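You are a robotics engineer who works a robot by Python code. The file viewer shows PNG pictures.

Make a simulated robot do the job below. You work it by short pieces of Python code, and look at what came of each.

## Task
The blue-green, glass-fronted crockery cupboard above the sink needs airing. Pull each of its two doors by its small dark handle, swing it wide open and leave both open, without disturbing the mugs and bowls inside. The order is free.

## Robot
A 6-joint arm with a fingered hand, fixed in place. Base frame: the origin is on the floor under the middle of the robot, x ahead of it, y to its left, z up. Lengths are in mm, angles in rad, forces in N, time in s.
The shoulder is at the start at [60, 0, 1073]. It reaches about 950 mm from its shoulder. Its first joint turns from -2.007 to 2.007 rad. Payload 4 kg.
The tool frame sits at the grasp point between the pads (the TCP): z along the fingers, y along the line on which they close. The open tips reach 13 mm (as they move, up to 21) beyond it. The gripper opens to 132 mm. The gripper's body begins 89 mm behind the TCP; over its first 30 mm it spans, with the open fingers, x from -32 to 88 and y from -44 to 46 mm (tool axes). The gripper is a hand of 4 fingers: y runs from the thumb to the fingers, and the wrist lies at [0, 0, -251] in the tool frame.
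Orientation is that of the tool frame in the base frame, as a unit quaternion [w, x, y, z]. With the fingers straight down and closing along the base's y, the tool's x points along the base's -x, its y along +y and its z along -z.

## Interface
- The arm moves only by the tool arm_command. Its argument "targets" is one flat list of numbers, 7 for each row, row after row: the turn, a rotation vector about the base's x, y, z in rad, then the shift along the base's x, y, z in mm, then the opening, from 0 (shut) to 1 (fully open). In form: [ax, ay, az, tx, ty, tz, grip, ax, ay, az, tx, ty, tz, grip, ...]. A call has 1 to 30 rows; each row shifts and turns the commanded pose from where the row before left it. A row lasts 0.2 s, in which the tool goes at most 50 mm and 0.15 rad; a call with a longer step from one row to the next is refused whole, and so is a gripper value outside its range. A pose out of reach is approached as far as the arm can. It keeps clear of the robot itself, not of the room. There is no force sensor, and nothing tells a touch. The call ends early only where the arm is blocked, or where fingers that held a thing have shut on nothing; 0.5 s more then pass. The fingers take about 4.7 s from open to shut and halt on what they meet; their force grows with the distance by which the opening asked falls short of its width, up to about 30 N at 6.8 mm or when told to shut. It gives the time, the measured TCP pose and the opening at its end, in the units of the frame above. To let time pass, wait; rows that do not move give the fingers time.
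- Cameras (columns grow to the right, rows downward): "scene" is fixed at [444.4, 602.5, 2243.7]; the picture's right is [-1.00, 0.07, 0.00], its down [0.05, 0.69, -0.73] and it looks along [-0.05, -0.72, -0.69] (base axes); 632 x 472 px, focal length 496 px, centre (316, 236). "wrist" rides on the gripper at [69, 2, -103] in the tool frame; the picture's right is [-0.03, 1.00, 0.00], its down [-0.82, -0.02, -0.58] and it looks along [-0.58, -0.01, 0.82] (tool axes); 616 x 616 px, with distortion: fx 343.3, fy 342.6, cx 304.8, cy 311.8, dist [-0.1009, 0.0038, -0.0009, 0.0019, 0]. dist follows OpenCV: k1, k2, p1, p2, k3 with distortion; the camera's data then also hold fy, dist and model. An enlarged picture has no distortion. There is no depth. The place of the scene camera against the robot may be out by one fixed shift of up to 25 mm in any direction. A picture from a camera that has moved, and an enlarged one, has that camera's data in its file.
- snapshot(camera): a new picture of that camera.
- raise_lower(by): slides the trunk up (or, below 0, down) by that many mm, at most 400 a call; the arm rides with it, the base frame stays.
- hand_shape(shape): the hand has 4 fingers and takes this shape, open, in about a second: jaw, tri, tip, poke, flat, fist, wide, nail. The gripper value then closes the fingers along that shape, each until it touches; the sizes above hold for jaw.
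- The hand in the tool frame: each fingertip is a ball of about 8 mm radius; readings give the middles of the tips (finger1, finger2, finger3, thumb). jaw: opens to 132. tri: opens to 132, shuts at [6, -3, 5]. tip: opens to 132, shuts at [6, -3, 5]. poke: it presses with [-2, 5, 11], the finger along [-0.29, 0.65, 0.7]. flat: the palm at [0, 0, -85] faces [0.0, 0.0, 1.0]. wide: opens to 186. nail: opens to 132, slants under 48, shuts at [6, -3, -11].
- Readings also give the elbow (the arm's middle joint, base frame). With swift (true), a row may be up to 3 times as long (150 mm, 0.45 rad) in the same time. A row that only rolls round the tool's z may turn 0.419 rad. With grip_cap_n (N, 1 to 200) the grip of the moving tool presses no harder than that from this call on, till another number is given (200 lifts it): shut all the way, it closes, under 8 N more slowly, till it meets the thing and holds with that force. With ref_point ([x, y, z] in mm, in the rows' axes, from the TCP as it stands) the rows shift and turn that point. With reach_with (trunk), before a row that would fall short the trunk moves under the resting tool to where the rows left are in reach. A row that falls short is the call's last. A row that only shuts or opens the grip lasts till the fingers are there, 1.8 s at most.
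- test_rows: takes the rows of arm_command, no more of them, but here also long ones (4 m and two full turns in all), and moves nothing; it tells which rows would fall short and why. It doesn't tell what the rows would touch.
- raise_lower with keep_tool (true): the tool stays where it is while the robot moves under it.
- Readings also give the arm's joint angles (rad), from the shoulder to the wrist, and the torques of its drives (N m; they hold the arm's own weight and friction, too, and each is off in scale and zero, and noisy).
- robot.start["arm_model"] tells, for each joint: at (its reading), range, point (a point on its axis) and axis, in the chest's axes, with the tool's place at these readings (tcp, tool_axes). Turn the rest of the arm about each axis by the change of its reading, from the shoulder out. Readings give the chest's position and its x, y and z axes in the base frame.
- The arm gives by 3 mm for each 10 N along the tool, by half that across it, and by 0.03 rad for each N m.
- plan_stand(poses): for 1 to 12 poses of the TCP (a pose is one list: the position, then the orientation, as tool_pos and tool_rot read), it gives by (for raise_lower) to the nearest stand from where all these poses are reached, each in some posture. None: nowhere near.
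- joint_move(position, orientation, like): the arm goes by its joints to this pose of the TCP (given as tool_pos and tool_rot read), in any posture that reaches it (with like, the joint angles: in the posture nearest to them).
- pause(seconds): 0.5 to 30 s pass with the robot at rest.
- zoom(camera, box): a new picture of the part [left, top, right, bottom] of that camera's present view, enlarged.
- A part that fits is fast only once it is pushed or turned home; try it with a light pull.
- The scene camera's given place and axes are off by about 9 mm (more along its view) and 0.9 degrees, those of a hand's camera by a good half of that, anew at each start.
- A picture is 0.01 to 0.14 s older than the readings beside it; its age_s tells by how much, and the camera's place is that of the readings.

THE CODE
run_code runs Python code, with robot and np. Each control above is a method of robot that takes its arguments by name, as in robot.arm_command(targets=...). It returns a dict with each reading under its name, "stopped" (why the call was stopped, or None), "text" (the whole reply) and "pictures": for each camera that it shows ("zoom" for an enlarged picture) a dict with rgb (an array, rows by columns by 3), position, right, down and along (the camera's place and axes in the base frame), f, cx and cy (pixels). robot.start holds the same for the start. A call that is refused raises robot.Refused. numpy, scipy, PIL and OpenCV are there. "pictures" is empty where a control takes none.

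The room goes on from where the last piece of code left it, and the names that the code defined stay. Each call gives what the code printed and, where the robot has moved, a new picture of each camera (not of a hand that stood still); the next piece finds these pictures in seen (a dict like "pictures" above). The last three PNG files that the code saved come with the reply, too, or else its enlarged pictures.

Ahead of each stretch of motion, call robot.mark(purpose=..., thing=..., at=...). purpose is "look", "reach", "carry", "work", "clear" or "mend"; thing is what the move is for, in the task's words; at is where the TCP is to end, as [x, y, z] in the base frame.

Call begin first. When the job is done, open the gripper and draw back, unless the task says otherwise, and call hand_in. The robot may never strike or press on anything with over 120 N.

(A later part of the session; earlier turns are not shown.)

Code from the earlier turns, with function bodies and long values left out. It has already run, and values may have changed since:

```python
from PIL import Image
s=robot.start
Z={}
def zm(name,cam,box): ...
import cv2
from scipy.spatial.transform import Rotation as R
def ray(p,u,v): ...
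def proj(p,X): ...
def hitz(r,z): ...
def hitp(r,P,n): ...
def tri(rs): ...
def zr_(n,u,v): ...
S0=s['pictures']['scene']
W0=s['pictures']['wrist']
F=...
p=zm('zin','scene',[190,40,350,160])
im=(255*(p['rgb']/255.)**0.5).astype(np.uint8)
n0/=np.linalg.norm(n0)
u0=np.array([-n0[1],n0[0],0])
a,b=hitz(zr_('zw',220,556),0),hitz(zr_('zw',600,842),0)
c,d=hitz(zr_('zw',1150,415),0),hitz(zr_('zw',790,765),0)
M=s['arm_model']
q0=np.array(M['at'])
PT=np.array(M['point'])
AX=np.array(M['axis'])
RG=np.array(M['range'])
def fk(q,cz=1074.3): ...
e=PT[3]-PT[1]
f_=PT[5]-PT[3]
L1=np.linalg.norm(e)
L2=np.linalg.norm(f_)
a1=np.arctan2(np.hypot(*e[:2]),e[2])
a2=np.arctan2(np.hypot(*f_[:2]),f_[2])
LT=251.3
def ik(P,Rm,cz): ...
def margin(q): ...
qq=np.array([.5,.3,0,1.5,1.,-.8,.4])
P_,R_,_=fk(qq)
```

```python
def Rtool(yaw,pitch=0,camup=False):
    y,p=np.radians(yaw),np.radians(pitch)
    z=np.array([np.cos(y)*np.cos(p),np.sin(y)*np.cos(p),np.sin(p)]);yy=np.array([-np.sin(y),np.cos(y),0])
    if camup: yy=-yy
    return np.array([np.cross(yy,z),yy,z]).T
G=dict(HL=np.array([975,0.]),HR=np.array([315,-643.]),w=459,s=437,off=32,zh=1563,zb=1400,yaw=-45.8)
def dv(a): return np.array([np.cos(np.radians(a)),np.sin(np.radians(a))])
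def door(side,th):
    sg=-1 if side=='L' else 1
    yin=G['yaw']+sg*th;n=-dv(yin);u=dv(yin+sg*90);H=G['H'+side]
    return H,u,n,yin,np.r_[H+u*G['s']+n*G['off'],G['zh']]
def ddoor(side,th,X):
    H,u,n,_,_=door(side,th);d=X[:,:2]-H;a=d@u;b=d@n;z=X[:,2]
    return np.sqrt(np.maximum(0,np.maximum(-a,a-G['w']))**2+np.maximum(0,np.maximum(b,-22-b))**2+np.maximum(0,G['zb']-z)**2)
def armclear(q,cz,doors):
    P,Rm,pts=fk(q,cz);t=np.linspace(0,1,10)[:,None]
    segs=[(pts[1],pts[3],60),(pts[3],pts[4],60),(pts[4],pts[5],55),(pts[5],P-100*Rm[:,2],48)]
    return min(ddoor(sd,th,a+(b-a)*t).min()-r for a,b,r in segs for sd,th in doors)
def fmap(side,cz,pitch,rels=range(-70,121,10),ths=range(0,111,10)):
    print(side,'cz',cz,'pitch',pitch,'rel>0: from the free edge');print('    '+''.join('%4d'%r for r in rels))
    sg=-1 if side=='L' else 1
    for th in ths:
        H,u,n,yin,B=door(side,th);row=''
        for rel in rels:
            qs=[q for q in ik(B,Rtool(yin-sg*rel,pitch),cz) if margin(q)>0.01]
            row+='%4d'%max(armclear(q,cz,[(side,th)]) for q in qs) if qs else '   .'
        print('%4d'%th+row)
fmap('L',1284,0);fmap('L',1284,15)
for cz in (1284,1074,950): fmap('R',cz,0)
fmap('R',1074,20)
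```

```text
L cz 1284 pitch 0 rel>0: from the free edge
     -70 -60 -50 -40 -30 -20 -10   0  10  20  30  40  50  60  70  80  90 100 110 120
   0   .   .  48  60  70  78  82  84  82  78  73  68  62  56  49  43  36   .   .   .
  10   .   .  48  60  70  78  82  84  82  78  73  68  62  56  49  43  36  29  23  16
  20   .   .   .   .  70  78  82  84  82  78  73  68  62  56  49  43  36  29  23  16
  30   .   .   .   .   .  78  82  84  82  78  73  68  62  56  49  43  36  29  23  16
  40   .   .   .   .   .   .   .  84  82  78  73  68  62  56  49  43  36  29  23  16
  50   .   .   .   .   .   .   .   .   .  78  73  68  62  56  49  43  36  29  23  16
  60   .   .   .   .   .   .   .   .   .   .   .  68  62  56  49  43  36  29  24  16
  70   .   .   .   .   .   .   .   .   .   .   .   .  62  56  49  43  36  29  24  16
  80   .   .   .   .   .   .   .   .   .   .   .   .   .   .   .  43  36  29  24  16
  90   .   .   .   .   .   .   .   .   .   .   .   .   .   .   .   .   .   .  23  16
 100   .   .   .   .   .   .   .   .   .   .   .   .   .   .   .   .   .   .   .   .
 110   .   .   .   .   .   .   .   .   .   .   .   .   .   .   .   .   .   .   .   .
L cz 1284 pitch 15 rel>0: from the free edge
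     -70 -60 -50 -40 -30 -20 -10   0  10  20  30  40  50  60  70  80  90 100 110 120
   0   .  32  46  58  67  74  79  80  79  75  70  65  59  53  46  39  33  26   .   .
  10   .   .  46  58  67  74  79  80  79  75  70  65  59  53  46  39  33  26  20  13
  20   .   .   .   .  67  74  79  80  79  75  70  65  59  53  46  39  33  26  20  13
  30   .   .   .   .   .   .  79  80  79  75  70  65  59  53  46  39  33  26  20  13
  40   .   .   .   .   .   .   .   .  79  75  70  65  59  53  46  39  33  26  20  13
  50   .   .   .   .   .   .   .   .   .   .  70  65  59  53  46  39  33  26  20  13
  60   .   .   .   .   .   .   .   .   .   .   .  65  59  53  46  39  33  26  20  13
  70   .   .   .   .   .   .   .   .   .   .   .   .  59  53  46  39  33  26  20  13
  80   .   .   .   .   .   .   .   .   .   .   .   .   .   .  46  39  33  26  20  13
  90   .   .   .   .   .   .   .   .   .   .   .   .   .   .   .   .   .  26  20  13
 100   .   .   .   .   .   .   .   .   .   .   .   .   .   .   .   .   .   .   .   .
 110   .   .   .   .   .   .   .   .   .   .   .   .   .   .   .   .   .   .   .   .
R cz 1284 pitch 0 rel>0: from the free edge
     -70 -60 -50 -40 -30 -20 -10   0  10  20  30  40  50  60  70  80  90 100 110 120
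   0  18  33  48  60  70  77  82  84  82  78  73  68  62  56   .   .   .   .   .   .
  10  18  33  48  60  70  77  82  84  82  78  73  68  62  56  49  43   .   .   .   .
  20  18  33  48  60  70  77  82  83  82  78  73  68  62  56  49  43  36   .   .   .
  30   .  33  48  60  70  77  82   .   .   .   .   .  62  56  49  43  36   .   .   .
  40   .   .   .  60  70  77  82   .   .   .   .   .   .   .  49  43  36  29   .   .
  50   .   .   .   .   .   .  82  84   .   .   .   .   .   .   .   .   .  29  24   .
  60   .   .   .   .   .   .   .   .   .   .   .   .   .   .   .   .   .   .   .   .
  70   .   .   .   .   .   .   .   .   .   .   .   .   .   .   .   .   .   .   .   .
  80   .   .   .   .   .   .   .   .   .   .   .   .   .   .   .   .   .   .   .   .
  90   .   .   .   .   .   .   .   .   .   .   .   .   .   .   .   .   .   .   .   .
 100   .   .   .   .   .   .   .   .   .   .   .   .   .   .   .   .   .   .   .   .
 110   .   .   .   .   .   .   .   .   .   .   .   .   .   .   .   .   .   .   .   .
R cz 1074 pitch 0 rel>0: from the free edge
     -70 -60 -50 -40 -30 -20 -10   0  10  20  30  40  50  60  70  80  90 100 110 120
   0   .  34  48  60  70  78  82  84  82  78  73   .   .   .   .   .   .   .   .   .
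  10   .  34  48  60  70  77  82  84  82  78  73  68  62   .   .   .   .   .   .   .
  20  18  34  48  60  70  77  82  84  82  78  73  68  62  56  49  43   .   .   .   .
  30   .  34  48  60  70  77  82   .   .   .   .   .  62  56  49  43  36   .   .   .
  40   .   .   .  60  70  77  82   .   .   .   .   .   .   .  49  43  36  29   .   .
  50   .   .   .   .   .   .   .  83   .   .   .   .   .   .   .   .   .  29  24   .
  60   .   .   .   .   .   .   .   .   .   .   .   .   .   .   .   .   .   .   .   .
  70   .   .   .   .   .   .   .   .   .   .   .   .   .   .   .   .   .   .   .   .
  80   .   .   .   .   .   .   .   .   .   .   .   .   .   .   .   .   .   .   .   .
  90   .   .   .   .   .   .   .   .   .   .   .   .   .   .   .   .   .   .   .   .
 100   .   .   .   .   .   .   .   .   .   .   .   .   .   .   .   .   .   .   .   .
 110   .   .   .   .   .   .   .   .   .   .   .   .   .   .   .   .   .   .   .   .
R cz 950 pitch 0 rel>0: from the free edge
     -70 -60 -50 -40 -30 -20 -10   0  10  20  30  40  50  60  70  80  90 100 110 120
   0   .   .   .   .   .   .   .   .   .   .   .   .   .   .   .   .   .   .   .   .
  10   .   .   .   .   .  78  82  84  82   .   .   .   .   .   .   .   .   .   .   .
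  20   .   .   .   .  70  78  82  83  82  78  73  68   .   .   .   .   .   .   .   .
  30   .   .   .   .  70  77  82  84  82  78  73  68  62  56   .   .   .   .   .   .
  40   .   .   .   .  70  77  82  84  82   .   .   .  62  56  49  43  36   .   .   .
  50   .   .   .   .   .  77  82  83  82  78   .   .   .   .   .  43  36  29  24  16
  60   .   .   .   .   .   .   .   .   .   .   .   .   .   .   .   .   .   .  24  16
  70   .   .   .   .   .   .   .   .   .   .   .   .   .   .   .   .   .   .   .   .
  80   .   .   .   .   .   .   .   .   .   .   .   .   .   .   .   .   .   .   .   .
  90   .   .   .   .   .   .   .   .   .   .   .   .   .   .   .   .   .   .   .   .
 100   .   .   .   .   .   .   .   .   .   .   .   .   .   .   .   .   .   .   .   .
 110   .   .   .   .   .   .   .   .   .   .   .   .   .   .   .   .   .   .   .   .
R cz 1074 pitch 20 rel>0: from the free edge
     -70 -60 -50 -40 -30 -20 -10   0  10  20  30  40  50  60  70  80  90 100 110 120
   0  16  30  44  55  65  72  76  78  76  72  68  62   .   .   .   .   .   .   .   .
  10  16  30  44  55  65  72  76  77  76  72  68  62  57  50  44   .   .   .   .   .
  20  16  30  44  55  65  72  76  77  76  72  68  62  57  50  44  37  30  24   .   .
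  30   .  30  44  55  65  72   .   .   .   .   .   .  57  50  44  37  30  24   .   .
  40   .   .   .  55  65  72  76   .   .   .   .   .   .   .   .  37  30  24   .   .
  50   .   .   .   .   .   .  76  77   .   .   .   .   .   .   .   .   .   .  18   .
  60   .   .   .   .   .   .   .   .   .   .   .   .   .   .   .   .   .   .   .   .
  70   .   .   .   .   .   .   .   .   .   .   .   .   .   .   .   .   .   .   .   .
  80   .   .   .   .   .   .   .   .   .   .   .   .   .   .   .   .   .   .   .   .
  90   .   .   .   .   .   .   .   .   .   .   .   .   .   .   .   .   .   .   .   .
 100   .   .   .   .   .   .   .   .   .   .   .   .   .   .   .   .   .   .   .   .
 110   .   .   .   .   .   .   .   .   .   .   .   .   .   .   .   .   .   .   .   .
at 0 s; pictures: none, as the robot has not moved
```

```python
def fmap2(side,pitch,rels=range(-70,121,10),ths=range(0,121,10)):
    print(side,'pitch',pitch,'highest feasible cz/10');print('    '+''.join('%4d'%r for r in rels))
    sg=-1 if side=='L' else 1
    for th in ths:
        H,u,n,yin,B=door(side,th);row=''
        for rel in rels:
            c='   .'
            for cz in range(1284,560,-25):
                qs=[q for q in ik(B,Rtool(yin-sg*rel,pitch),cz) if margin(np.r_[q[:6],0])>0.01]
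                if qs and armclear(qs[0],cz,[(side,th)])>0: c='%4d'%(cz//10);break
            row+=c
        print('%4d'%th+row)
for pt in (-60,-45,-30,30,45,60): fmap2('R',pt)
```

```text
R pitch -60 highest feasible cz/10
     -70 -60 -50 -40 -30 -20 -10   0  10  20  30  40  50  60  70  80  90 100 110 120
   0   .   .   .   .   .   .   .   .   .   .   .   .   .   .   .   .   .   .   .   .
  10   .   . 128 128 128 128 128 128 128 128 128 128   .   .   .   .   .   .   .   .
  20 128 128 128 128 128 128 128 128 128 128 128 128 128 128 128 128   .   .   .   .
  30 128 128 128 128 128 128 128 128 128 128 128 128 128 128 128 128   .   .   .   .
  40   . 128 128 128 128 128 128 128 128 128 128 128 128 128 128 128   .   .   .   .
  50   .   .   . 128 128 128 128 128 128 125 123 120 120 120 120 123   .   .   .   .
  60   .   .   .   .   .   . 128 128 128 128 125 120 118 118 115 115   .   .   .   .
  70   .   .   .   .   .   .   .   .   . 128 128 128 128 125 120 120   .   .   .   .
  80   .   .   .   .   .   .   .   .   .   .   .   .   .   .   .   .   .   .   .   .
  90   .   .   .   .   .   .   .   .   .   .   .   .   .   .   .   .   .   .   .   .
 100   .   .   .   .   .   .   .   .   .   .   .   .   .   .   .   .   .   .   .   .
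 110   .   .   .   .   .   .   .   .   .   .   .   .   .   .   .   .   .   .   .   .
 120   .   .   .   .   .   .   .   .   .   .   .   .   .   .   .   .   .   .   .   .
R pitch -45 highest feasible cz/10
     -70 -60 -50 -40 -30 -20 -10   0  10  20  30  40  50  60  70  80  90 100 110 120
   0   . 128 128 128 128 128 128 128 128 128 128   .   .   .   .   .   .   .   .   .
  10 128 128 128 128 128 128 128 128 128 128 128 128 128 128   .   .   .   .   .   .
  20 128 128 128 128 128 128 128 128 128 128 128 128 128 128 128 128   .   .   .   .
  30 128 128 128 128 128 128 128 128 128 128 128 128 128 128 128 128 128 128   .   .
  40   .   . 128 128 128 128 128 125 120 118 115 115 118 123 128 128 128 128   .   .
  50   .   .   .   . 128 128 128 128 120 115 113 110 110 110 113 115 118 125   .   .
  60   .   .   .   .   .   .   . 128 128 128 120 115 113 110 108 108 110 110   .   .
  70   .   .   .   .   .   .   .   .   .   .   .   .   .   .   .   . 110 108   .   .
  80   .   .   .   .   .   .   .   .   .   .   .   .   .   .   .   .   .   .   .   .
  90   .   .   .   .   .   .   .   .   .   .   .   .   .   .   .   .   .   .   .   .
 100   .   .   .   .   .   .   .   .   .   .   .   .   .   .   .   .   .   .   .   .
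 110   .   .   .   .   .   .   .   .   .   .   .   .   .   .   .   .   .   .   .   .
 120   .   .   .   .   .   .   .   .   .   .   .   .   .   .   .   .   .   .   .   .
R pitch -30 highest feasible cz/10
     -70 -60 -50 -40 -30 -20 -10   0  10  20  30  40  50  60  70  80  90 100 110 120
   0 128 128 128 128 128 128 128 128 128 128 128 128   .   .   .   .   .   .   .   .
  10 128 128 128 128 128 128 128 128 128 128 128 128 128 128 128   .   .   .   .   .
  20 128 128 128 128 128 128 128 128 128 128 128 128 128 128 128 128 128   .   .   .
  30 128 128 128 128 128 128 128 118 115 115 118 128 128 128 128 128 128 128   .   .
  40   .   . 128 128 128 128 128 115 110 108 105 108 108 113 123 128 128 128 128   .
  50   .   .   .   .   . 128 128 128 115 110 105 103 103 103 105 108 113 123 128 128
  60   .   .   .   .   .   .   .   .   .   .   .   .   .   . 100 100 103 105 108 113
  70   .   .   .   .   .   .   .   .   .   .   .   .   .   .   .   .   . 100 100 103
  80   .   .   .   .   .   .   .   .   .   .   .   .   .   .   .   .   .   .   .   .
  90   .   .   .   .   .   .   .   .   .   .   .   .   .   .   .   .   .   .   .   .
 100   .   .   .   .   .   .   .   .   .   .   .   .   .   .   .   .   .   .   .   .
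 110   .   .   .   .   .   .   .   .   .   .   .   .   .   .   .   .   .   .   .   .
 120   .   .   .   .   .   .   .   .   .   .   .   .   .   .   .   .   .   .   .   .
R pitch 30 highest feasible cz/10
     -70 -60 -50 -40 -30 -20 -10   0  10  20  30  40  50  60  70  80  90 100 110 120
   0 128 128 128 128 128 128 128 128 128 128 128 128 128 128 128   .   .   .   .   .
  10 128 128 128 128 128 128 128 128 128 128 128 128 128 128 128 120 115   .   .   .
  20 123 128 128 128 128 128 128 128 128 128 128 128 128 128 128 120 113 108 105   .
  30 105 110 120 128 128 128 125 123 120 120 123 125 128 128 128 123 113 105 100  98
  40  95  98 100 108 115 125 125 120  85  83  80  80  83  88 123 128 120 110 103  98
  50  90  90  90  93  95 100 108 118 120  85  80  78  78  78  80  83  88 120 110 103
  60   .  90  90  88  90  90  93  95   .   .   .   .   .   .  75  75  78  80  83  88
  70   .   .   .   .  90  90  90   .   .   .   .   .   .   .   .   .   .  75  75  78
  80   .   .   .   .   .   .   .   .   .   .   .   .   .   .   .   .   .   .   .   .
  90   .   .   .   .   .   .   .   .   .   .   .   .   .   .   .   .   .   .   .   .
 100   .   .   .   .   .   .   .   .   .   .   .   .   .   .   .   .   .   .   .   .
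 110   .   .   .   .   .   .   .   .   .   .   .   .   .   .   .   .   .   .   .   .
 120   .   .   .   .   .   .   .   .   .   .   .   .   .   .   .   .   .   .   .   .
R pitch 45 highest feasible cz/10
     -70 -60 -50 -40 -30 -20 -10   0  10  20  30  40  50  60  70  80  90 100 110 120
   0 128 128 128 128 128 128 128 128 128 128 128 128 128 128 128 128   .   .   .   .
  10 125 128 128 128 128 128 128 128 128 128 128 128 128 123 120 115 113 113   .   .
  20 113 118 123 125 125 128 128 128 128 128 128 125 123 120 118 113 108 105   .   .
  30 103 108 113 118 120 123 123 120 120 120 120 123 123 120 118 113 108 105   .   .
  40  95  98 100 105 110 115 118 118 115  80  80  80  83 115 120 115 113 108   .   .
  50  90  90  93  95  98 103 108 113 115  80  78  75  75  75  75  80 115 113   .   .
  60  88  88  88  88  90  93  95  98 103 108  85  80  75  75  73  73  73  75   .   .
  70  88  88  88  88  88  88  90  90   .   .   .   .   .   .   .   .  75  73   .   .
  80  90  90  90  90  90  90  90   .   .   .   .   .   .   .   .   .   .   .   .   .
  90  93  93   .  95  95   .  93   .   .   .   .   .   .   .   .   .   .   .   .   .
 100   . 100   .   .   .   .   .   .   .   .   .   .   .   .   .   .   .   .   .   .
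 110   .   .   .   .   .   .   .   .   .   .   .   .   .   .   .   .   .   .   .   .
 120   .   .   .   .   .   .   .   .   .   .   .   .   .   .   .   .   .   .   .   .
R pitch 60 highest feasible cz/10
     -70 -60 -50 -40 -30 -20 -10   0  10  20  30  40  50  60  70  80  90 100 110 120
   0 128 128 128 128 128 128 128 128 128 128 128 128 125 123 123 123   .   .   .   .
  10 118 118 120 120 123 123 123 123 123 123 120 120 118 115 115 113   .   .   .   .
  20 110 110 113 115 118 118 118 118 118 118 118 115 115 113 110 108   .   .   .   .
  30 103 105 108 110 113 113 115 115 115 115 115 115 115 113 110 108   .   .   .   .
  40  95  98 100 103 105 110 110 113 115 115 113 113 115 113 113 110   .   .   .   .
  50  93  93  95  98 100 103 105 108 110 110  78  75  75  75  78  80   .   .   .   .
  60  88  90  90  93  93  95  98 100 103 105  83  78  75  73  73  73   .   .   .   .
  70  88  88  88  90  90  90  93  93  95  98 100 105 108 110  78  75   .   .   .   .
  80  90  90  90  90  90  90  90  90  93   .   .   .   .   .   .   .   .   .   .   .
  90  93  93  93  93  93  93  93  93   .   .   .   .   .   .   .   .   .   .   .   .
 100  95  98  98  98  98  98  98  98   .   .   .   .   .   .   .   .   .   .   .   .
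 110 100 103 105 105 105 105 105 105 105   .   .   .   .   .   .   .   .   .   .   .
 120 108 110 115   .   .   .   .   .   .   .   .   .   .   .   .   .   .   .   .   .
at 0 s; pictures: none, as the robot has not moved
```

```python
def hookpose(side,th,rel,pitch,camup,zt=0,depth=10):
    sg=-1 if side=='L' else 1
    H,u,n,yin,B=door(side,th);yaw=yin-sg*rel;Rm=Rtool(yaw,pitch,camup)
    tip=B+np.r_[dv(yaw)*depth,zt]
    return tip-Rm@np.array([-18 if camup else 18,0,5.]),Rm
for cz in (860,890,920,950):
  for pitch in (50,60,70):
    print('cz',cz,'pitch',pitch,end=': ')
    for th in range(0,111,10):
        ok=[]
        for rel in range(-60,61,5):
            P,Rm=hookpose('R',th,rel,pitch,True)
            qs=[q for q in ik(P,Rm,cz) if margin(np.r_[q[:6],0])>0.03]
            if qs and armclear(qs[0],cz,[('R',th)])>10: ok.append(rel)
        runs=np.split(ok,np.where(np.diff(ok)>5)[0]+1) if ok else []
        print(th,['%d..%d'%(r[0],r[-1]) for r in runs],end=' ')
    print()
zm('zb','scene',[400,250,632,472])
```

```text
cz 860 pitch 50: 0 [] 10 ['-55..40'] 20 ['-60..60'] 30 ['-60..60'] 40 ['-60..5', '60..60'] 50 ['-60..5'] 60 ['-60..25'] 70 ['-60..5'] 80 ['-30..-5'] 90 [] 100 [] 110 [] 
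cz 860 pitch 60: 0 [] 10 ['-60..45'] 20 ['-60..60'] 30 ['-60..60'] 40 ['-60..15', '50..60'] 50 ['-60..5'] 60 ['-60..20'] 70 ['-60..35'] 80 ['-60..5'] 90 ['-60..-45', '-20..-5'] 100 [] 110 [] 
cz 860 pitch 70: 0 [] 10 ['-50..50'] 20 ['-50..55'] 30 ['-50..55'] 40 ['-50..55'] 50 ['-50..10'] 60 ['-50..20'] 70 ['-50..50'] 80 ['-50..30'] 90 ['-50..5'] 100 [] 110 [] 
cz 890 pitch 50: 0 ['-45..10'] 10 ['-60..50'] 20 ['-60..60'] 30 ['-60..60'] 40 ['-60..0'] 50 ['-60..0'] 60 ['-60..20'] 70 ['-60..5'] 80 ['-60..-5'] 90 [] 100 [] 110 [] 
cz 890 pitch 60: 0 ['-45..10'] 10 ['-60..60'] 20 ['-60..60'] 30 ['-60..60'] 40 ['-60..5', '55..60'] 50 ['-60..0'] 60 ['-60..15'] 70 ['-60..35'] 80 ['-60..5'] 90 ['-60..-5'] 100 [] 110 [] 
cz 890 pitch 70: 0 ['-25..-5'] 10 ['-50..55'] 20 ['-50..55'] 30 ['-50..55'] 40 ['-50..55'] 50 ['-50..5'] 60 ['-50..15'] 70 ['-50..45'] 80 ['-50..30'] 90 ['-50..5'] 100 ['-50..0'] 110 [] 
cz 920 pitch 50: 0 ['-55..25'] 10 ['-60..60'] 20 ['-60..60'] 30 ['-60..60'] 40 ['-60..-5'] 50 ['-60..0'] 60 ['-35..15'] 70 ['-10..5'] 80 ['-5..-5'] 90 ['-60..-55', '-10..-10'] 100 [] 110 [] 
cz 920 pitch 60: 0 ['-60..25'] 10 ['-60..60'] 20 ['-60..60'] 30 ['-60..60'] 40 ['-60..5', '60..60'] 50 ['-60..0'] 60 ['-50..15'] 70 ['-20..35'] 80 ['-15..5'] 90 ['-60..-5'] 100 ['-60..-55'] 110 [] 
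cz 920 pitch 70: 0 ['-50..20'] 10 ['-50..55'] 20 ['-50..55'] 30 ['-50..55'] 40 ['-50..55'] 50 ['-50..5'] 60 ['-50..10'] 70 ['-50..40'] 80 ['-50..30'] 90 ['-50..5'] 100 ['-50..0'] 110 [] 
cz 950 pitch 50: 0 ['-60..35'] 10 ['-60..60'] 20 ['-60..60'] 30 ['-60..60'] 40 ['-60..-10'] 50 ['-45..-5'] 60 ['-15..15'] 70 [] 80 [] 90 ['-55..-10'] 100 [] 110 [] 
cz 950 pitch 60: 0 ['-60..40'] 10 ['-60..60'] 20 ['-60..60'] 30 ['-60..60'] 40 ['-60..0'] 50 ['-55..-5'] 60 ['-25..10'] 70 ['0..35'] 80 [] 90 [] 100 ['-60..-5'] 110 [] 
cz 950 pitch 70: 0 ['-50..35'] 10 ['-50..55'] 20 ['-50..55'] 30 ['-50..55'] 40 ['-50..55'] 50 ['-50..5'] 60 ['-40..10'] 70 ['-15..40'] 80 ['5..30'] 90 ['-10..5'] 100 ['-50..0'] 110 ['-50..-50'] 
zb 1053.8 -39.9 -29.8 (472, 632, 3)
at 0 s; pictures: zb.png
```

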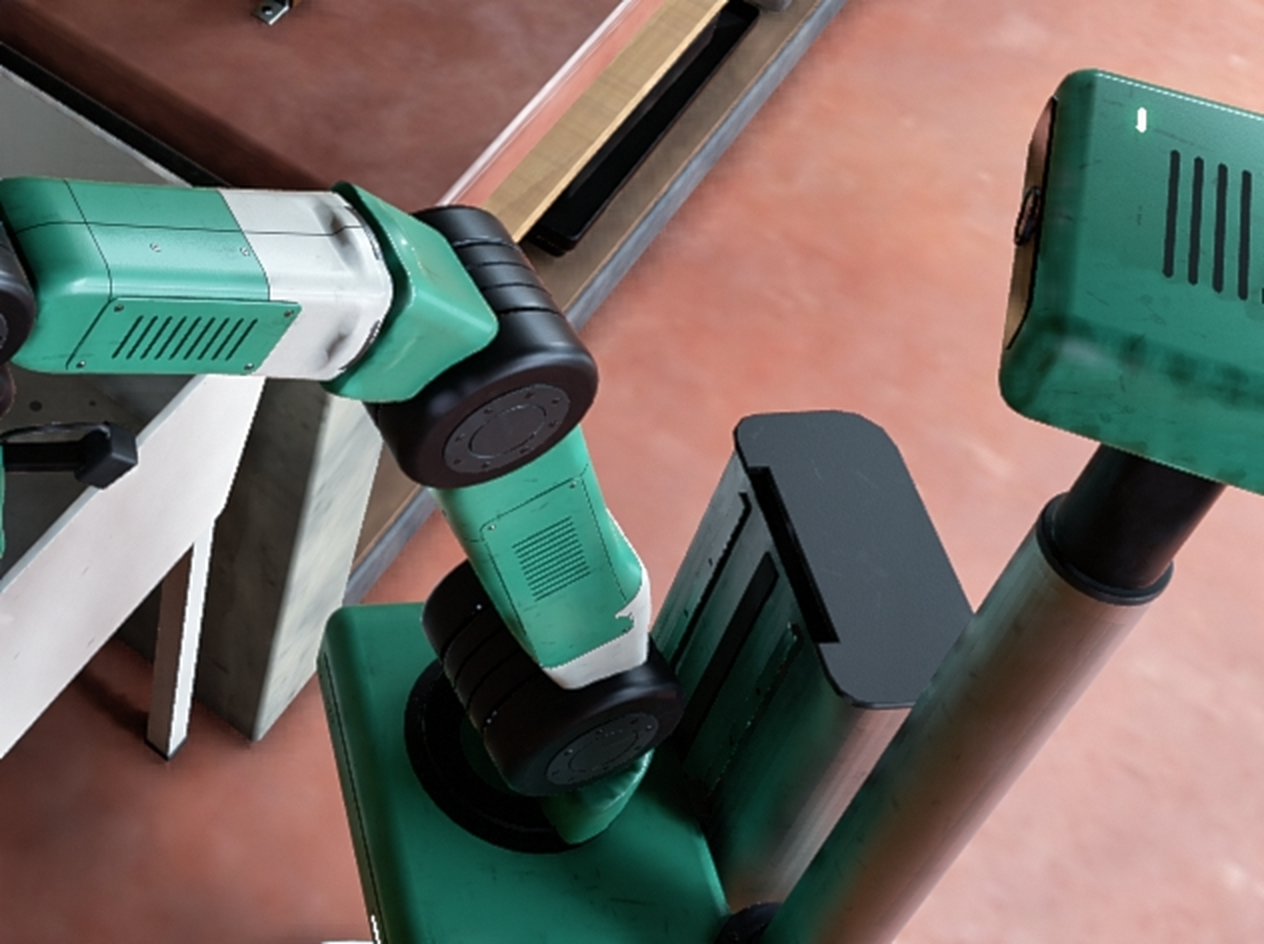

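```python
for camup in (True,False):
    print('camup',camup)
    P,Rm=hookpose('L',0,0,0,camup);print('pre',[q for q in ik(P-150*Rm[:,2],Rm,1284)[:2]])
    for th,rel in ((0,0),(20,15),(40,35),(60,55),(80,76)):
        P,Rm=hookpose('L',th,rel,0,camup);print('L',th,ik(P,Rm,1284)[:2])
    for th in range(0,91,10):
        P,Rm=hookpose('R',th,-10,60,camup);print('R',th,ik(P,Rm,900)[:2])
```

```text
camup True
pre [array([-0.008, -0.055,  0.   ,  2.067, -1.959,  0.895, -2.563]), array([-0.008, -0.055,  0.   ,  2.067,  1.183, -0.895,  0.578])]
L 0 [array([ 0.252,  0.237,  0.   ,  1.702, -2.105,  0.649, -2.503]), array([ 0.252,  0.237,  0.   ,  1.702,  1.037, -0.649,  0.638])]
L 20 [array([-0.117,  0.062,  0.   ,  1.934, -1.828,  1.06 , -2.649]), array([-0.117,  0.062,  0.   ,  1.934,  1.314, -1.06 ,  0.493])]
L 40 [array([-0.536,  0.12 ,  0.   ,  1.862, -1.63 ,  1.435, -2.727]), array([-0.536,  0.12 ,  0.   ,  1.862,  1.511, -1.435,  0.415])]
L 60 [array([-0.775,  0.405,  0.   ,  1.444, -1.546,  1.658, -2.862]), array([-0.775,  0.405,  0.   ,  1.444,  1.596, -1.658,  0.28 ])]
L 80 []
R 0 [array([ 0.497,  0.514,  0.   ,  0.74 , -3.046,  0.736, -1.753]), array([ 0.497,  0.514,  0.   ,  0.74 ,  0.095, -0.736,  1.389])]
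R 10 [array([ 0.526,  0.243,  0.   ,  1.182,  3.093,  0.903, -1.475]), array([ 0.526,  0.243,  0.   ,  1.182, -0.048, -0.903,  1.667])]
R 20 [array([ 0.606,  0.043,  0.   ,  1.444,  2.947,  0.996, -1.176]), array([ 0.606,  0.043,  0.   ,  1.444, -0.194, -0.996,  1.966])]
R 30 [array([ 0.761, -0.112,  0.   ,  1.612,  2.79 ,  1.098, -0.813]), array([ 0.761, -0.112,  0.   ,  1.612, -0.352, -1.098,  2.328])]
R 40 [array([ 1.013, -0.206,  0.   ,  1.698,  2.659,  1.266, -0.39 ]), array([ 1.013, -0.206,  0.   ,  1.698, -0.482, -1.266,  2.752])]
R 50 [array([ 1.323, -0.213,  0.   ,  1.704,  2.617,  1.501,  0.04 ]), array([ 1.323, -0.213,  0.   ,  1.704, -0.525, -1.501, -3.102])]
R 60 [array([ 1.589, -0.133,  0.   ,  1.632,  2.666,  1.722,  0.421]), array([ 1.589, -0.133,  0.   ,  1.632, -0.475, -1.722, -2.72 ])]
R 70 [array([1.761, 0.014, 0.   , 1.479, 2.764, 1.86 , 0.746]), array([ 1.761,  0.014,  0.   ,  1.479, -0.377, -1.86 , -2.396])]
R 80 [array([1.851, 0.205, 0.   , 1.235, 2.877, 1.894, 1.025]), array([ 1.851,  0.205,  0.   ,  1.235, -0.265, -1.894, -2.116])]
R 90 [array([1.887, 0.457, 0.   , 0.841, 2.985, 1.798, 1.266]), array([ 1.887,  0.457,  0.   ,  0.841, -0.156, -1.798, -1.875])]
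camup False
pre [array([-0.008, -0.055,  0.   ,  2.067, -1.959,  0.895,  0.578]), array([-0.008, -0.055,  0.   ,  2.067,  1.183, -0.895, -2.563])]
L 0 [array([ 0.252,  0.237,  0.   ,  1.702, -2.105,  0.649,  0.638]), array([ 0.252,  0.237,  0.   ,  1.702,  1.037, -0.649, -2.503])]
L 20 [array([-0.117,  0.062,  0.   ,  1.934, -1.828,  1.06 ,  0.493]), array([-0.117,  0.062,  0.   ,  1.934,  1.314, -1.06 , -2.649])]
L 40 [array([-0.536,  0.12 ,  0.   ,  1.862, -1.63 ,  1.435,  0.415]), array([-0.536,  0.12 ,  0.   ,  1.862,  1.511, -1.435, -2.727])]
L 60 [array([-0.775,  0.405,  0.   ,  1.444, -1.546,  1.658,  0.28 ]), array([-0.775,  0.405,  0.   ,  1.444,  1.596, -1.658, -2.862])]
L 80 []
R 0 [array([ 0.497,  0.514,  0.   ,  0.74 , -3.046,  0.736,  1.389]), array([ 0.497,  0.514,  0.   ,  0.74 ,  0.095, -0.736, -1.753])]
R 10 [array([0.526, 0.243, 0.   , 1.182, 3.093, 0.903, 1.667]), array([ 0.526,  0.243,  0.   ,  1.182, -0.048, -0.903, -1.475])]
R 20 [array([0.606, 0.043, 0.   , 1.444, 2.947, 0.996, 1.966]), array([ 0.606,  0.043,  0.   ,  1.444, -0.194, -0.996, -1.176])]
R 30 [array([ 0.761, -0.112,  0.   ,  1.612,  2.79 ,  1.098,  2.328]), array([ 0.761, -0.112,  0.   ,  1.612, -0.352, -1.098, -0.813])]
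R 40 [array([ 1.013, -0.206,  0.   ,  1.698,  2.659,  1.266,  2.752]), array([ 1.013, -0.206,  0.   ,  1.698, -0.482, -1.266, -0.39 ])]
R 50 [array([ 1.323, -0.213,  0.   ,  1.704,  2.617,  1.501, -3.102]), array([ 1.323, -0.213,  0.   ,  1.704, -0.525, -1.501,  0.04 ])]
R 60 [array([ 1.589, -0.133,  0.   ,  1.632,  2.666,  1.722, -2.72 ]), array([ 1.589, -0.133,  0.   ,  1.632, -0.475, -1.722,  0.421])]
R 70 [array([ 1.761,  0.014,  0.   ,  1.479,  2.764,  1.86 , -2.396]), array([ 1.761,  0.014,  0.   ,  1.479, -0.377, -1.86 ,  0.746])]
R 80 [array([ 1.851,  0.205,  0.   ,  1.235,  2.877,  1.894, -2.116]), array([ 1.851,  0.205,  0.   ,  1.235, -0.265, -1.894,  1.025])]
R 90 [array([ 1.887,  0.457,  0.   ,  0.841,  2.985,  1.798, -1.875]), array([ 1.887,  0.457,  0.   ,  0.841, -0.156, -1.798,  1.266])]
at 0 s; pictures: none, as the robot has not moved
```

```python
def show(r):
    global last
    last=r
    for k in ('stopped','clock','tool_pos','tool_rot','opening','fingertips','joint angles','joint torques','chest position','trunk travel left (down, up)'):
        if k in r: print(k,r[k])
robot.mark(purpose='reach',thing='handle of the left cupboard door',at=[437,100,1558])
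r=robot.raise_lower(by=209);show(r)
```

```text
stopped None
clock 3.0
tool_pos [435.9, 100.1, 1558.2]
tool_rot [0.001, 0.0, 1.0, 0.0]
opening 131.9
fingertips [[17.9, 73.9, 4.7], [-17.9, 73.7, 5.0], [-18.4, -73.8, 4.8], [18.0, -74.0, 4.8]]
joint angles [-0.258, 0.251, 0.0, 0.892, 0.0, 2.0, -1.312]
joint torques [-0.42, -11.74, -1.31, -6.04, 0.02, 0.32, -0.14]
chest position [0.1, -1.2, 1281.7]
trunk travel left (down, up) [-989.0, 1.0]
at 3 s; pictures: scene, wrist
```

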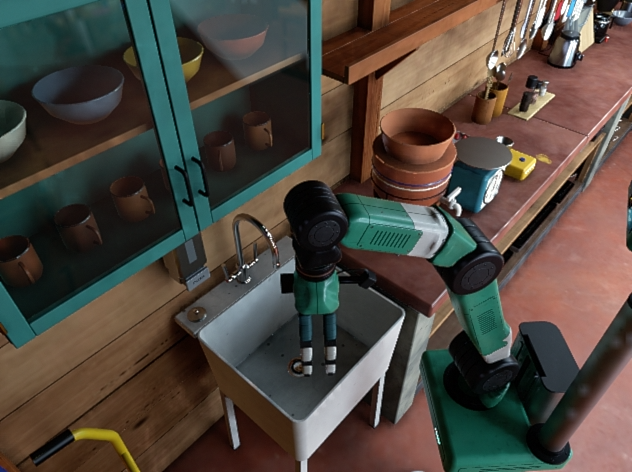

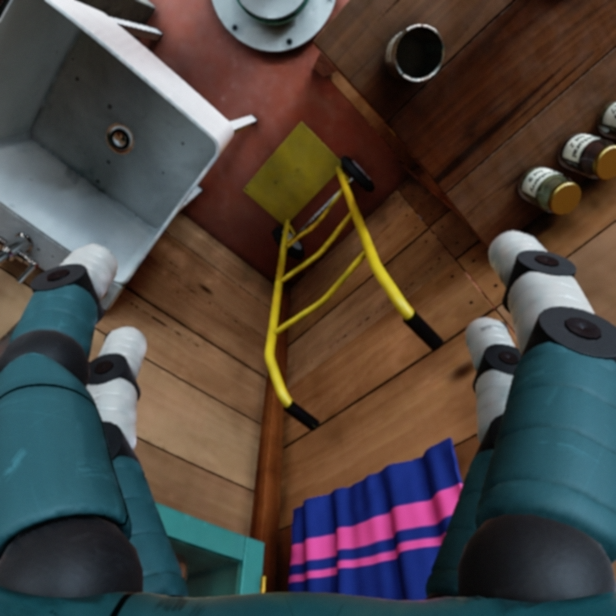

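```python
S1=seen['scene'];W1=seen['wrist'];st1=last
zm('w1','wrist',[150,470,290,610]);zm('zh1','scene',[260,290,380,390])
```

```text
w1 1177.9 639.2 -557.3 (616, 616, 3)
zh1 2339.5 297.1 -254.9 (472, 632, 3)
at 3 s; pictures: w1.png, zh1.png
```

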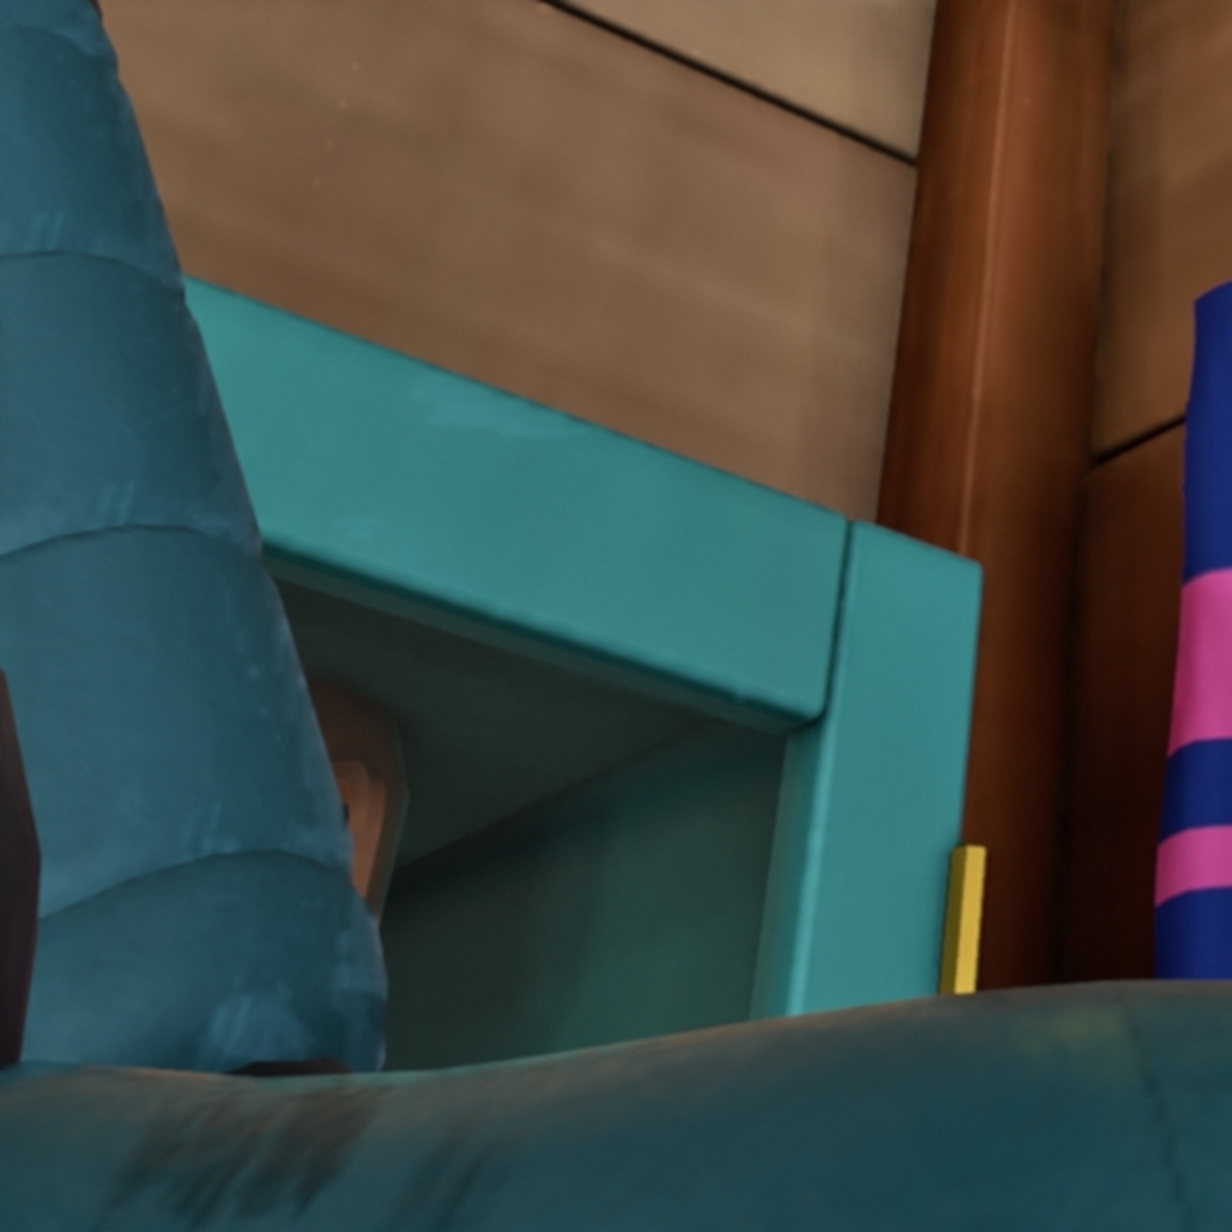

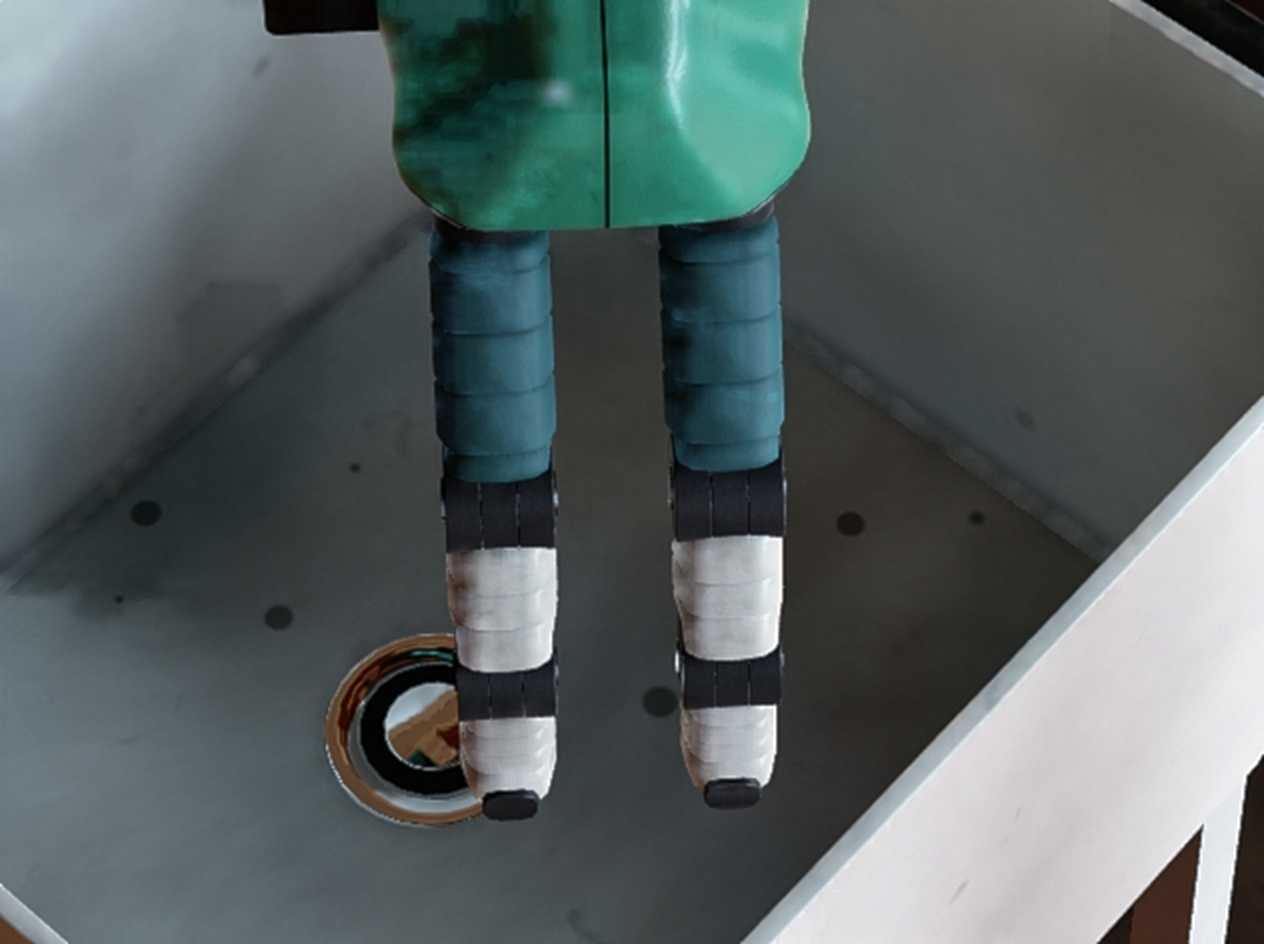

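```python
print('tips', proj(Z['zh1'],[435.9-18,100.1+79,1558.2-11])*2,proj(Z['zh1'],[435.9+18,100.1+79,1558.2-11])*2)
for sh in ([0,0,0],[-25,0,0]):
    sh=np.array(sh)
    print(tri([(F['BL'][0]+sh,F['BL'][1]),zr_('w1',984,562)]),tri([(F['HL'][0]+sh,F['HL'][1]),zr_('w1',969,850)]))
print('jar',tri([ray(W0,597,213),ray(W1,538,185)]),'can',tri([ray(W0,467,41),ray(W1,419,53)]))
def Rof(r): w,x,y,z=r['tool_rot'];return R.from_quat([x,y,z,w]).as_matrix()
def quat(Rm): x,y,z,w=R.from_matrix(Rm).as_quat();return [float(w),float(x),float(y),float(z)]
def rows(poses,start):
    P,Rm=start;out=[]
    for Pn,Rn,g in poses:
        out.append(np.r_[R.from_matrix(Rn@Rm.T).as_rotvec(),Pn-P,g]);P,Rm=Pn,Rn
    out=np.array(out);print('rows',len(out),'max turn %.3f max step %.1f'%(np.linalg.norm(out[:,:3],axis=1).max(),np.linalg.norm(out[:,3:6],axis=1).max()))
    return [float(v) for v in out.ravel()]
def ease(N,k=3):
    v=np.minimum(1,np.minimum(np.arange(1,N+1),np.arange(N,0,-1))/k);return np.cumsum(v)/v.sum()
cur=(np.array(last['tool_pos']),Rof(last));cz=last['chest position'][2]
qa=np.array(last['joint angles']);print(fk(qa,cz)[0])
```

```text
tips [576.926 763.627] [362.855 776.776]
(array([ 974.954,   22.675, 1443.333]), [np.float64(5.936405299898278), np.float64(5.936405299898334)]) (array([ 975.117,   24.551, 1494.761]), [np.float64(5.551165827028166), np.float64(5.551165827027967)])
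(array([ 944.254,   27.935, 1453.137]), [np.float64(7.374839979676023), np.float64(7.37483997967581)]) (array([ 945.342,   29.132, 1502.148]), [np.float64(6.389215355310484), np.float64(6.389215355310589)])
jar (array([578.785, 661.994, 844.201]), [np.float64(4.356154498272858), np.float64(4.356154498273032)]) can (array([322.849, 295.649, 961.126]), [np.float64(2.3167359737318654), np.float64(2.316735973731959)])
[ 437.226   99.587 1557.198]
at 3 s; pictures: none, as the robot has not moved
```

```python
sh=np.array([-24,-4,0]);h=1450
BL=hitz(F['BL'],h);BR=hitz(F['BR'],h)
G.update(HL=(BL+sh)[:2],HR=(BR+sh)[:2],w=429,s=410,off=31,zh=1604,zb=1450);print(G)
fmap('L',1282,0,rels=range(0,121,5),ths=range(50,101,5))
Pg,Rg=hookpose('L',0,0,0,False);Ppre=Pg-110*Rg[:,2];print(Pg,Ppre)
qb=ik(Ppre,Rg,cz)[0];print(qb)
N=20;poses=[]
for i,t in enumerate(ease(N)):
    P,Rm,_=fk(qa+(qb-qa)*t,cz);poses.append((P,Rm,max(0.22,1-0.78*(i+1)/(N-2))));print(P,round(P@n0))
tg=rows(poses,cur);print(robot.test_rows(targets=tg)['text'])
```

```text
{'HL': array([943.425,  30.681]), 'HR': array([ 324.61 , -570.507]), 'w': 429, 's': 410, 'off': 31, 'zh': 1604, 'zb': 1450, 'yaw': -45.8}
L cz 1282 pitch 0 rel>0: from the free edge
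       0   5  10  15  20  25  30  35  40  45  50  55  60  65  70  75  80  85  90  95 100 105 110 115 120
  50   .   .   .   .   .  75  73  71  68  66  63  60  57  54  51  48  45  41  38  35  32  29  26  23  19
  55   .   .   .   .   .   .  73  71  68  66  63  60  57  54  51  48  45  41  38  35  32  29  27  23  19
  60   .   .   .   .   .   .   .   .  68  66  63  60  57  54  51  48  45  41  38  35  32  29  27  23  19
  65   .   .   .   .   .   .   .   .   .  66  63  60  57  54  51  48  45  41  38  35  32  29  27  23  19
  70   .   .   .   .   .   .   .   .   .   .   .  60  57  54  51  48  45  41  38  35  32  29  27  23  19
  75   .   .   .   .   .   .   .   .   .   .   .   .   .   .  51  48  45  41  38  35  32  29  27  23  19
  80   .   .   .   .   .   .   .   .   .   .   .   .   .   .   .   .   .  41  38  35  32  29  27  23  19
  85   .   .   .   .   .   .   .   .   .   .   .   .   .   .   .   .   .   .   .  35  32  29  26  23  19
  90   .   .   .   .   .   .   .   .   .   .   .   .   .   .   .   .   .   .   .   .   .   .  27  23  19
  95   .   .   .   .   .   .   .   .   .   .   .   .   .   .   .   .   .   .   .   .   .   .   .   .   .
 100   .   .   .   .   .   .   .   .   .   .   .   .   .   .   .   .   .   .   .   .   .   .   .   .   .
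[ 631.365 -236.517 1622.   ] [ 554.677 -157.657 1622.   ]
[-0.07  -0.039  0.     1.902 -1.809  0.905  0.375]
[ 441.262   91.253 1554.58 ] -242
[ 448.831   74.054 1550.008] -260
[ 458.953   47.257 1544.939] -286
[ 467.681   19.799 1542.168] -312
[ 475.164   -7.701 1541.777] -337
[ 481.604  -34.632 1543.743] -361
[ 487.234  -60.409 1547.938] -383
[ 492.304  -84.488 1554.134] -404
[ 497.068 -106.384 1562.004] -423
[ 501.76  -125.684 1571.137] -440
[ 506.583 -142.054 1581.05 ] -455
[ 511.692 -155.251 1591.208] -468
[ 517.184 -165.126 1601.038] -479
[ 523.088 -171.622 1609.954] -488
[ 529.36  -174.776 1617.38 ] -494
[ 535.881 -174.715 1622.766] -499
[ 542.459 -171.646 1625.617] -501
[ 548.834 -165.85  1625.505] -501
[ 552.816 -160.637 1623.611] -501
[ 554.687 -157.667 1622.089] -500
rows 20 max turn 0.165 max step 29.1
every row is in reach
fingertips at the last pose, as now bent (base frame): [[613.0, -110.0, 1604.0], [613.0, -110.0, 1640.0], [507.0, -213.0, 1640.0], [507.0, -213.0, 1604.0]]
at 3 s; pictures: scene, wrist
```

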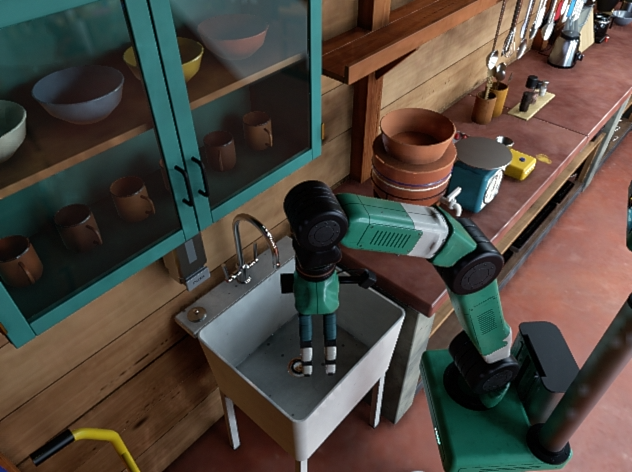

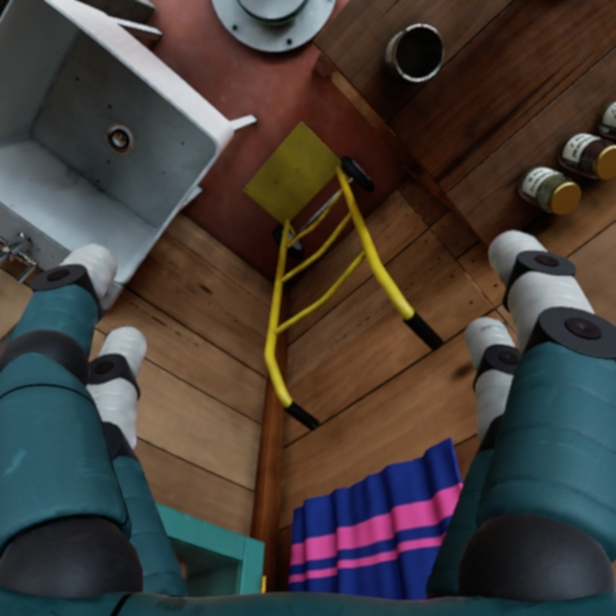

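```python
from scipy.spatial.transform import Slerp
def line(a,b,N,g0,g1,k=3,gN=None):
    sl=Slerp([0,1],R.from_matrix([a[1],b[1]]));gN=gN or N
    return [(a[0]+(b[0]-a[0])*t,sl(min(t,1)).as_matrix(),g0+(g1-g0)*min(1,(i+1)/gN)) for i,t in enumerate(ease(N,k))]
def track(poses,q,cz,doors=(('L',0),('R',0)),pr=True):
    out=[]
    for i,(P,Rm,*_) in enumerate(poses):
        qs=ik(P,Rm,cz)
        if not qs: print(i,'no ik',P);continue
        qn=min(qs,key=lambda a:np.abs(a-q).sum())
        if pr: print(i,P.round(),qn,'dq %.2f m %.2f clear %.0f'%(np.abs(qn-q).max(),margin(qn),armclear(qn,cz,doors(i) if callable(doors) else doors)))
        q=qn;out.append(q)
    return out
Ppre[2]=1604
poses=line(cur,(Ppre,Rg),18,1,0.22)
track(poses,qa,cz);tg=rows(poses,cur)
```

```text
0 [ 438.   95. 1559.] [-0.259  0.229  0.     0.918 -0.023  1.966 -1.308] dq 0.03 m 0.04 clear 351
1 [ 443.   84. 1561.] [-0.256  0.194  0.     0.966 -0.067  1.901 -1.3  ] dq 0.07 m 0.11 clear 348
2 [ 451.   68. 1564.] [-0.253  0.143  0.     1.04  -0.131  1.799 -1.279] dq 0.10 m 0.21 clear 341
3 [ 458.   52. 1567.] [-0.251  0.094  0.     1.117 -0.196  1.695 -1.25 ] dq 0.10 m 0.31 clear 333
4 [ 466.   36. 1570.] [-0.249  0.048  0.     1.196 -0.263  1.589 -1.21 ] dq 0.11 m 0.36 clear 326
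5 [ 473.   20. 1573.] [-0.247  0.006  0.     1.276 -0.334  1.482 -1.159] dq 0.11 m 0.32 clear 318
6 [ 480.    3. 1575.] [-0.244 -0.033  0.     1.355 -0.411  1.376 -1.096] dq 0.11 m 0.28 clear 310
7 [ 488.  -13. 1578.] [-0.241 -0.067  0.     1.434 -0.496  1.272 -1.02 ] dq 0.10 m 0.25 clear 301
8 [ 495.  -29. 1581.] [-0.235 -0.095  0.     1.512 -0.592  1.173 -0.929] dq 0.10 m 0.22 clear 292
9 [ 503.  -45. 1584.] [-0.226 -0.117  0.     1.587 -0.702  1.079 -0.819] dq 0.11 m 0.20 clear 282
10 [ 510.  -61. 1587.] [-0.214 -0.132  0.     1.66  -0.829  0.995 -0.688] dq 0.13 m 0.18 clear 271
11 [ 518.  -77. 1590.] [-0.199 -0.138  0.     1.727 -0.975  0.923 -0.533] dq 0.15 m 0.18 clear 259
12 [ 525.  -93. 1593.] [-0.18  -0.136  0.     1.789 -1.142  0.871 -0.354] dq 0.18 m 0.18 clear 247
13 [ 532. -109. 1595.] [-0.157 -0.125  0.     1.844 -1.324  0.842 -0.156] dq 0.20 m 0.19 clear 234
14 [ 540. -125. 1598.] [-0.131 -0.103  0.     1.891 -1.512  0.84   0.053] dq 0.21 m 0.21 clear 219
15 [ 547. -142. 1601.] [-0.102 -0.071  0.     1.928 -1.693  0.867  0.259] dq 0.21 m 0.24 clear 204
16 [ 552. -152. 1603.] [-0.081 -0.045  0.     1.946 -1.803  0.9    0.387] dq 0.13 m 0.27 clear 194
17 [ 555. -158. 1604.] [-0.07  -0.03   0.     1.952 -1.854  0.92   0.448] dq 0.06 m 0.28 clear 188
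rows 18 max turn 0.108 max step 18.0
at 3 s; pictures: none, as the robot has not moved
```

```python
robot.mark(purpose='reach',thing='handle of the left cupboard door',at=[float(v) for v in Ppre])
r=robot.arm_command(targets=tg);show(r);cmd=poses[-1][:2]
```

```text
stopped None
clock 7.1
tool_pos [557.4, -157.1, 1604.3]
tool_rot [0.653, 0.275, 0.651, -0.273]
opening 29.1
fingertips [[17.9, 21.9, 4.9], [-17.1, 22.3, 4.9], [-18.4, -21.7, 4.2], [18.8, -22.5, 4.7]]
joint angles [-0.07, -0.026, 0.0, 1.948, -1.855, 0.916, 0.452]
joint torques [-0.84, -8.1, -1.33, -7.39, -0.86, 0.76, -0.13]
chest position [-0.2, -1.4, 1281.6]
trunk travel left (down, up) [-989.0, 1.0]
at 7 s; pictures: scene, wrist
```

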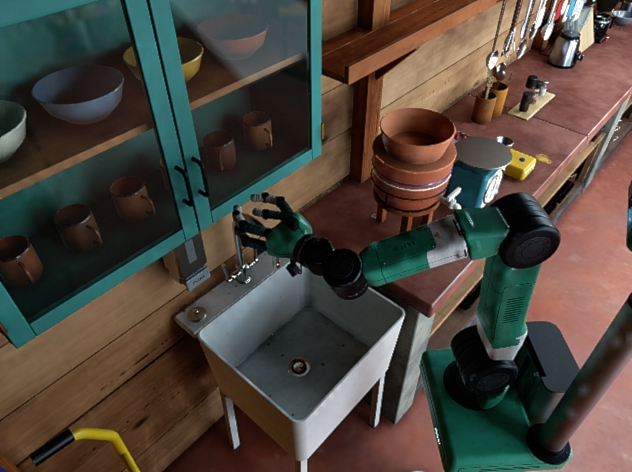

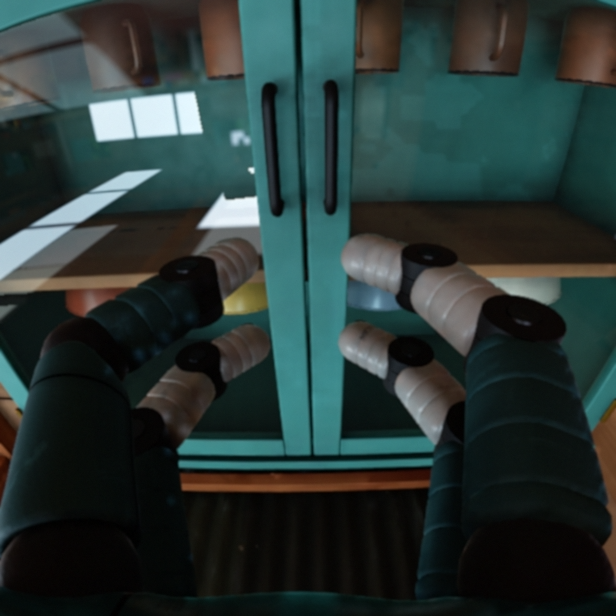

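```python
S2=seen['scene'];W2=seen['wrist'];st2=last
zm('w2','wrist',[215,60,385,230]);zm('zh2','scene',[215,180,335,280])
Image.fromarray((255*(W2['rgb']/255.)**0.6).astype(np.uint8)).resize((1232,1232),Image.LANCZOS).save('W2.png')
```

```text
w2 1123.2 326.9 885.6 (616, 616, 3)
zh2 2339.5 509.5 264.3 (472, 632, 3)
at 7 s; pictures: w2.png, zh2.png, W2.png
```

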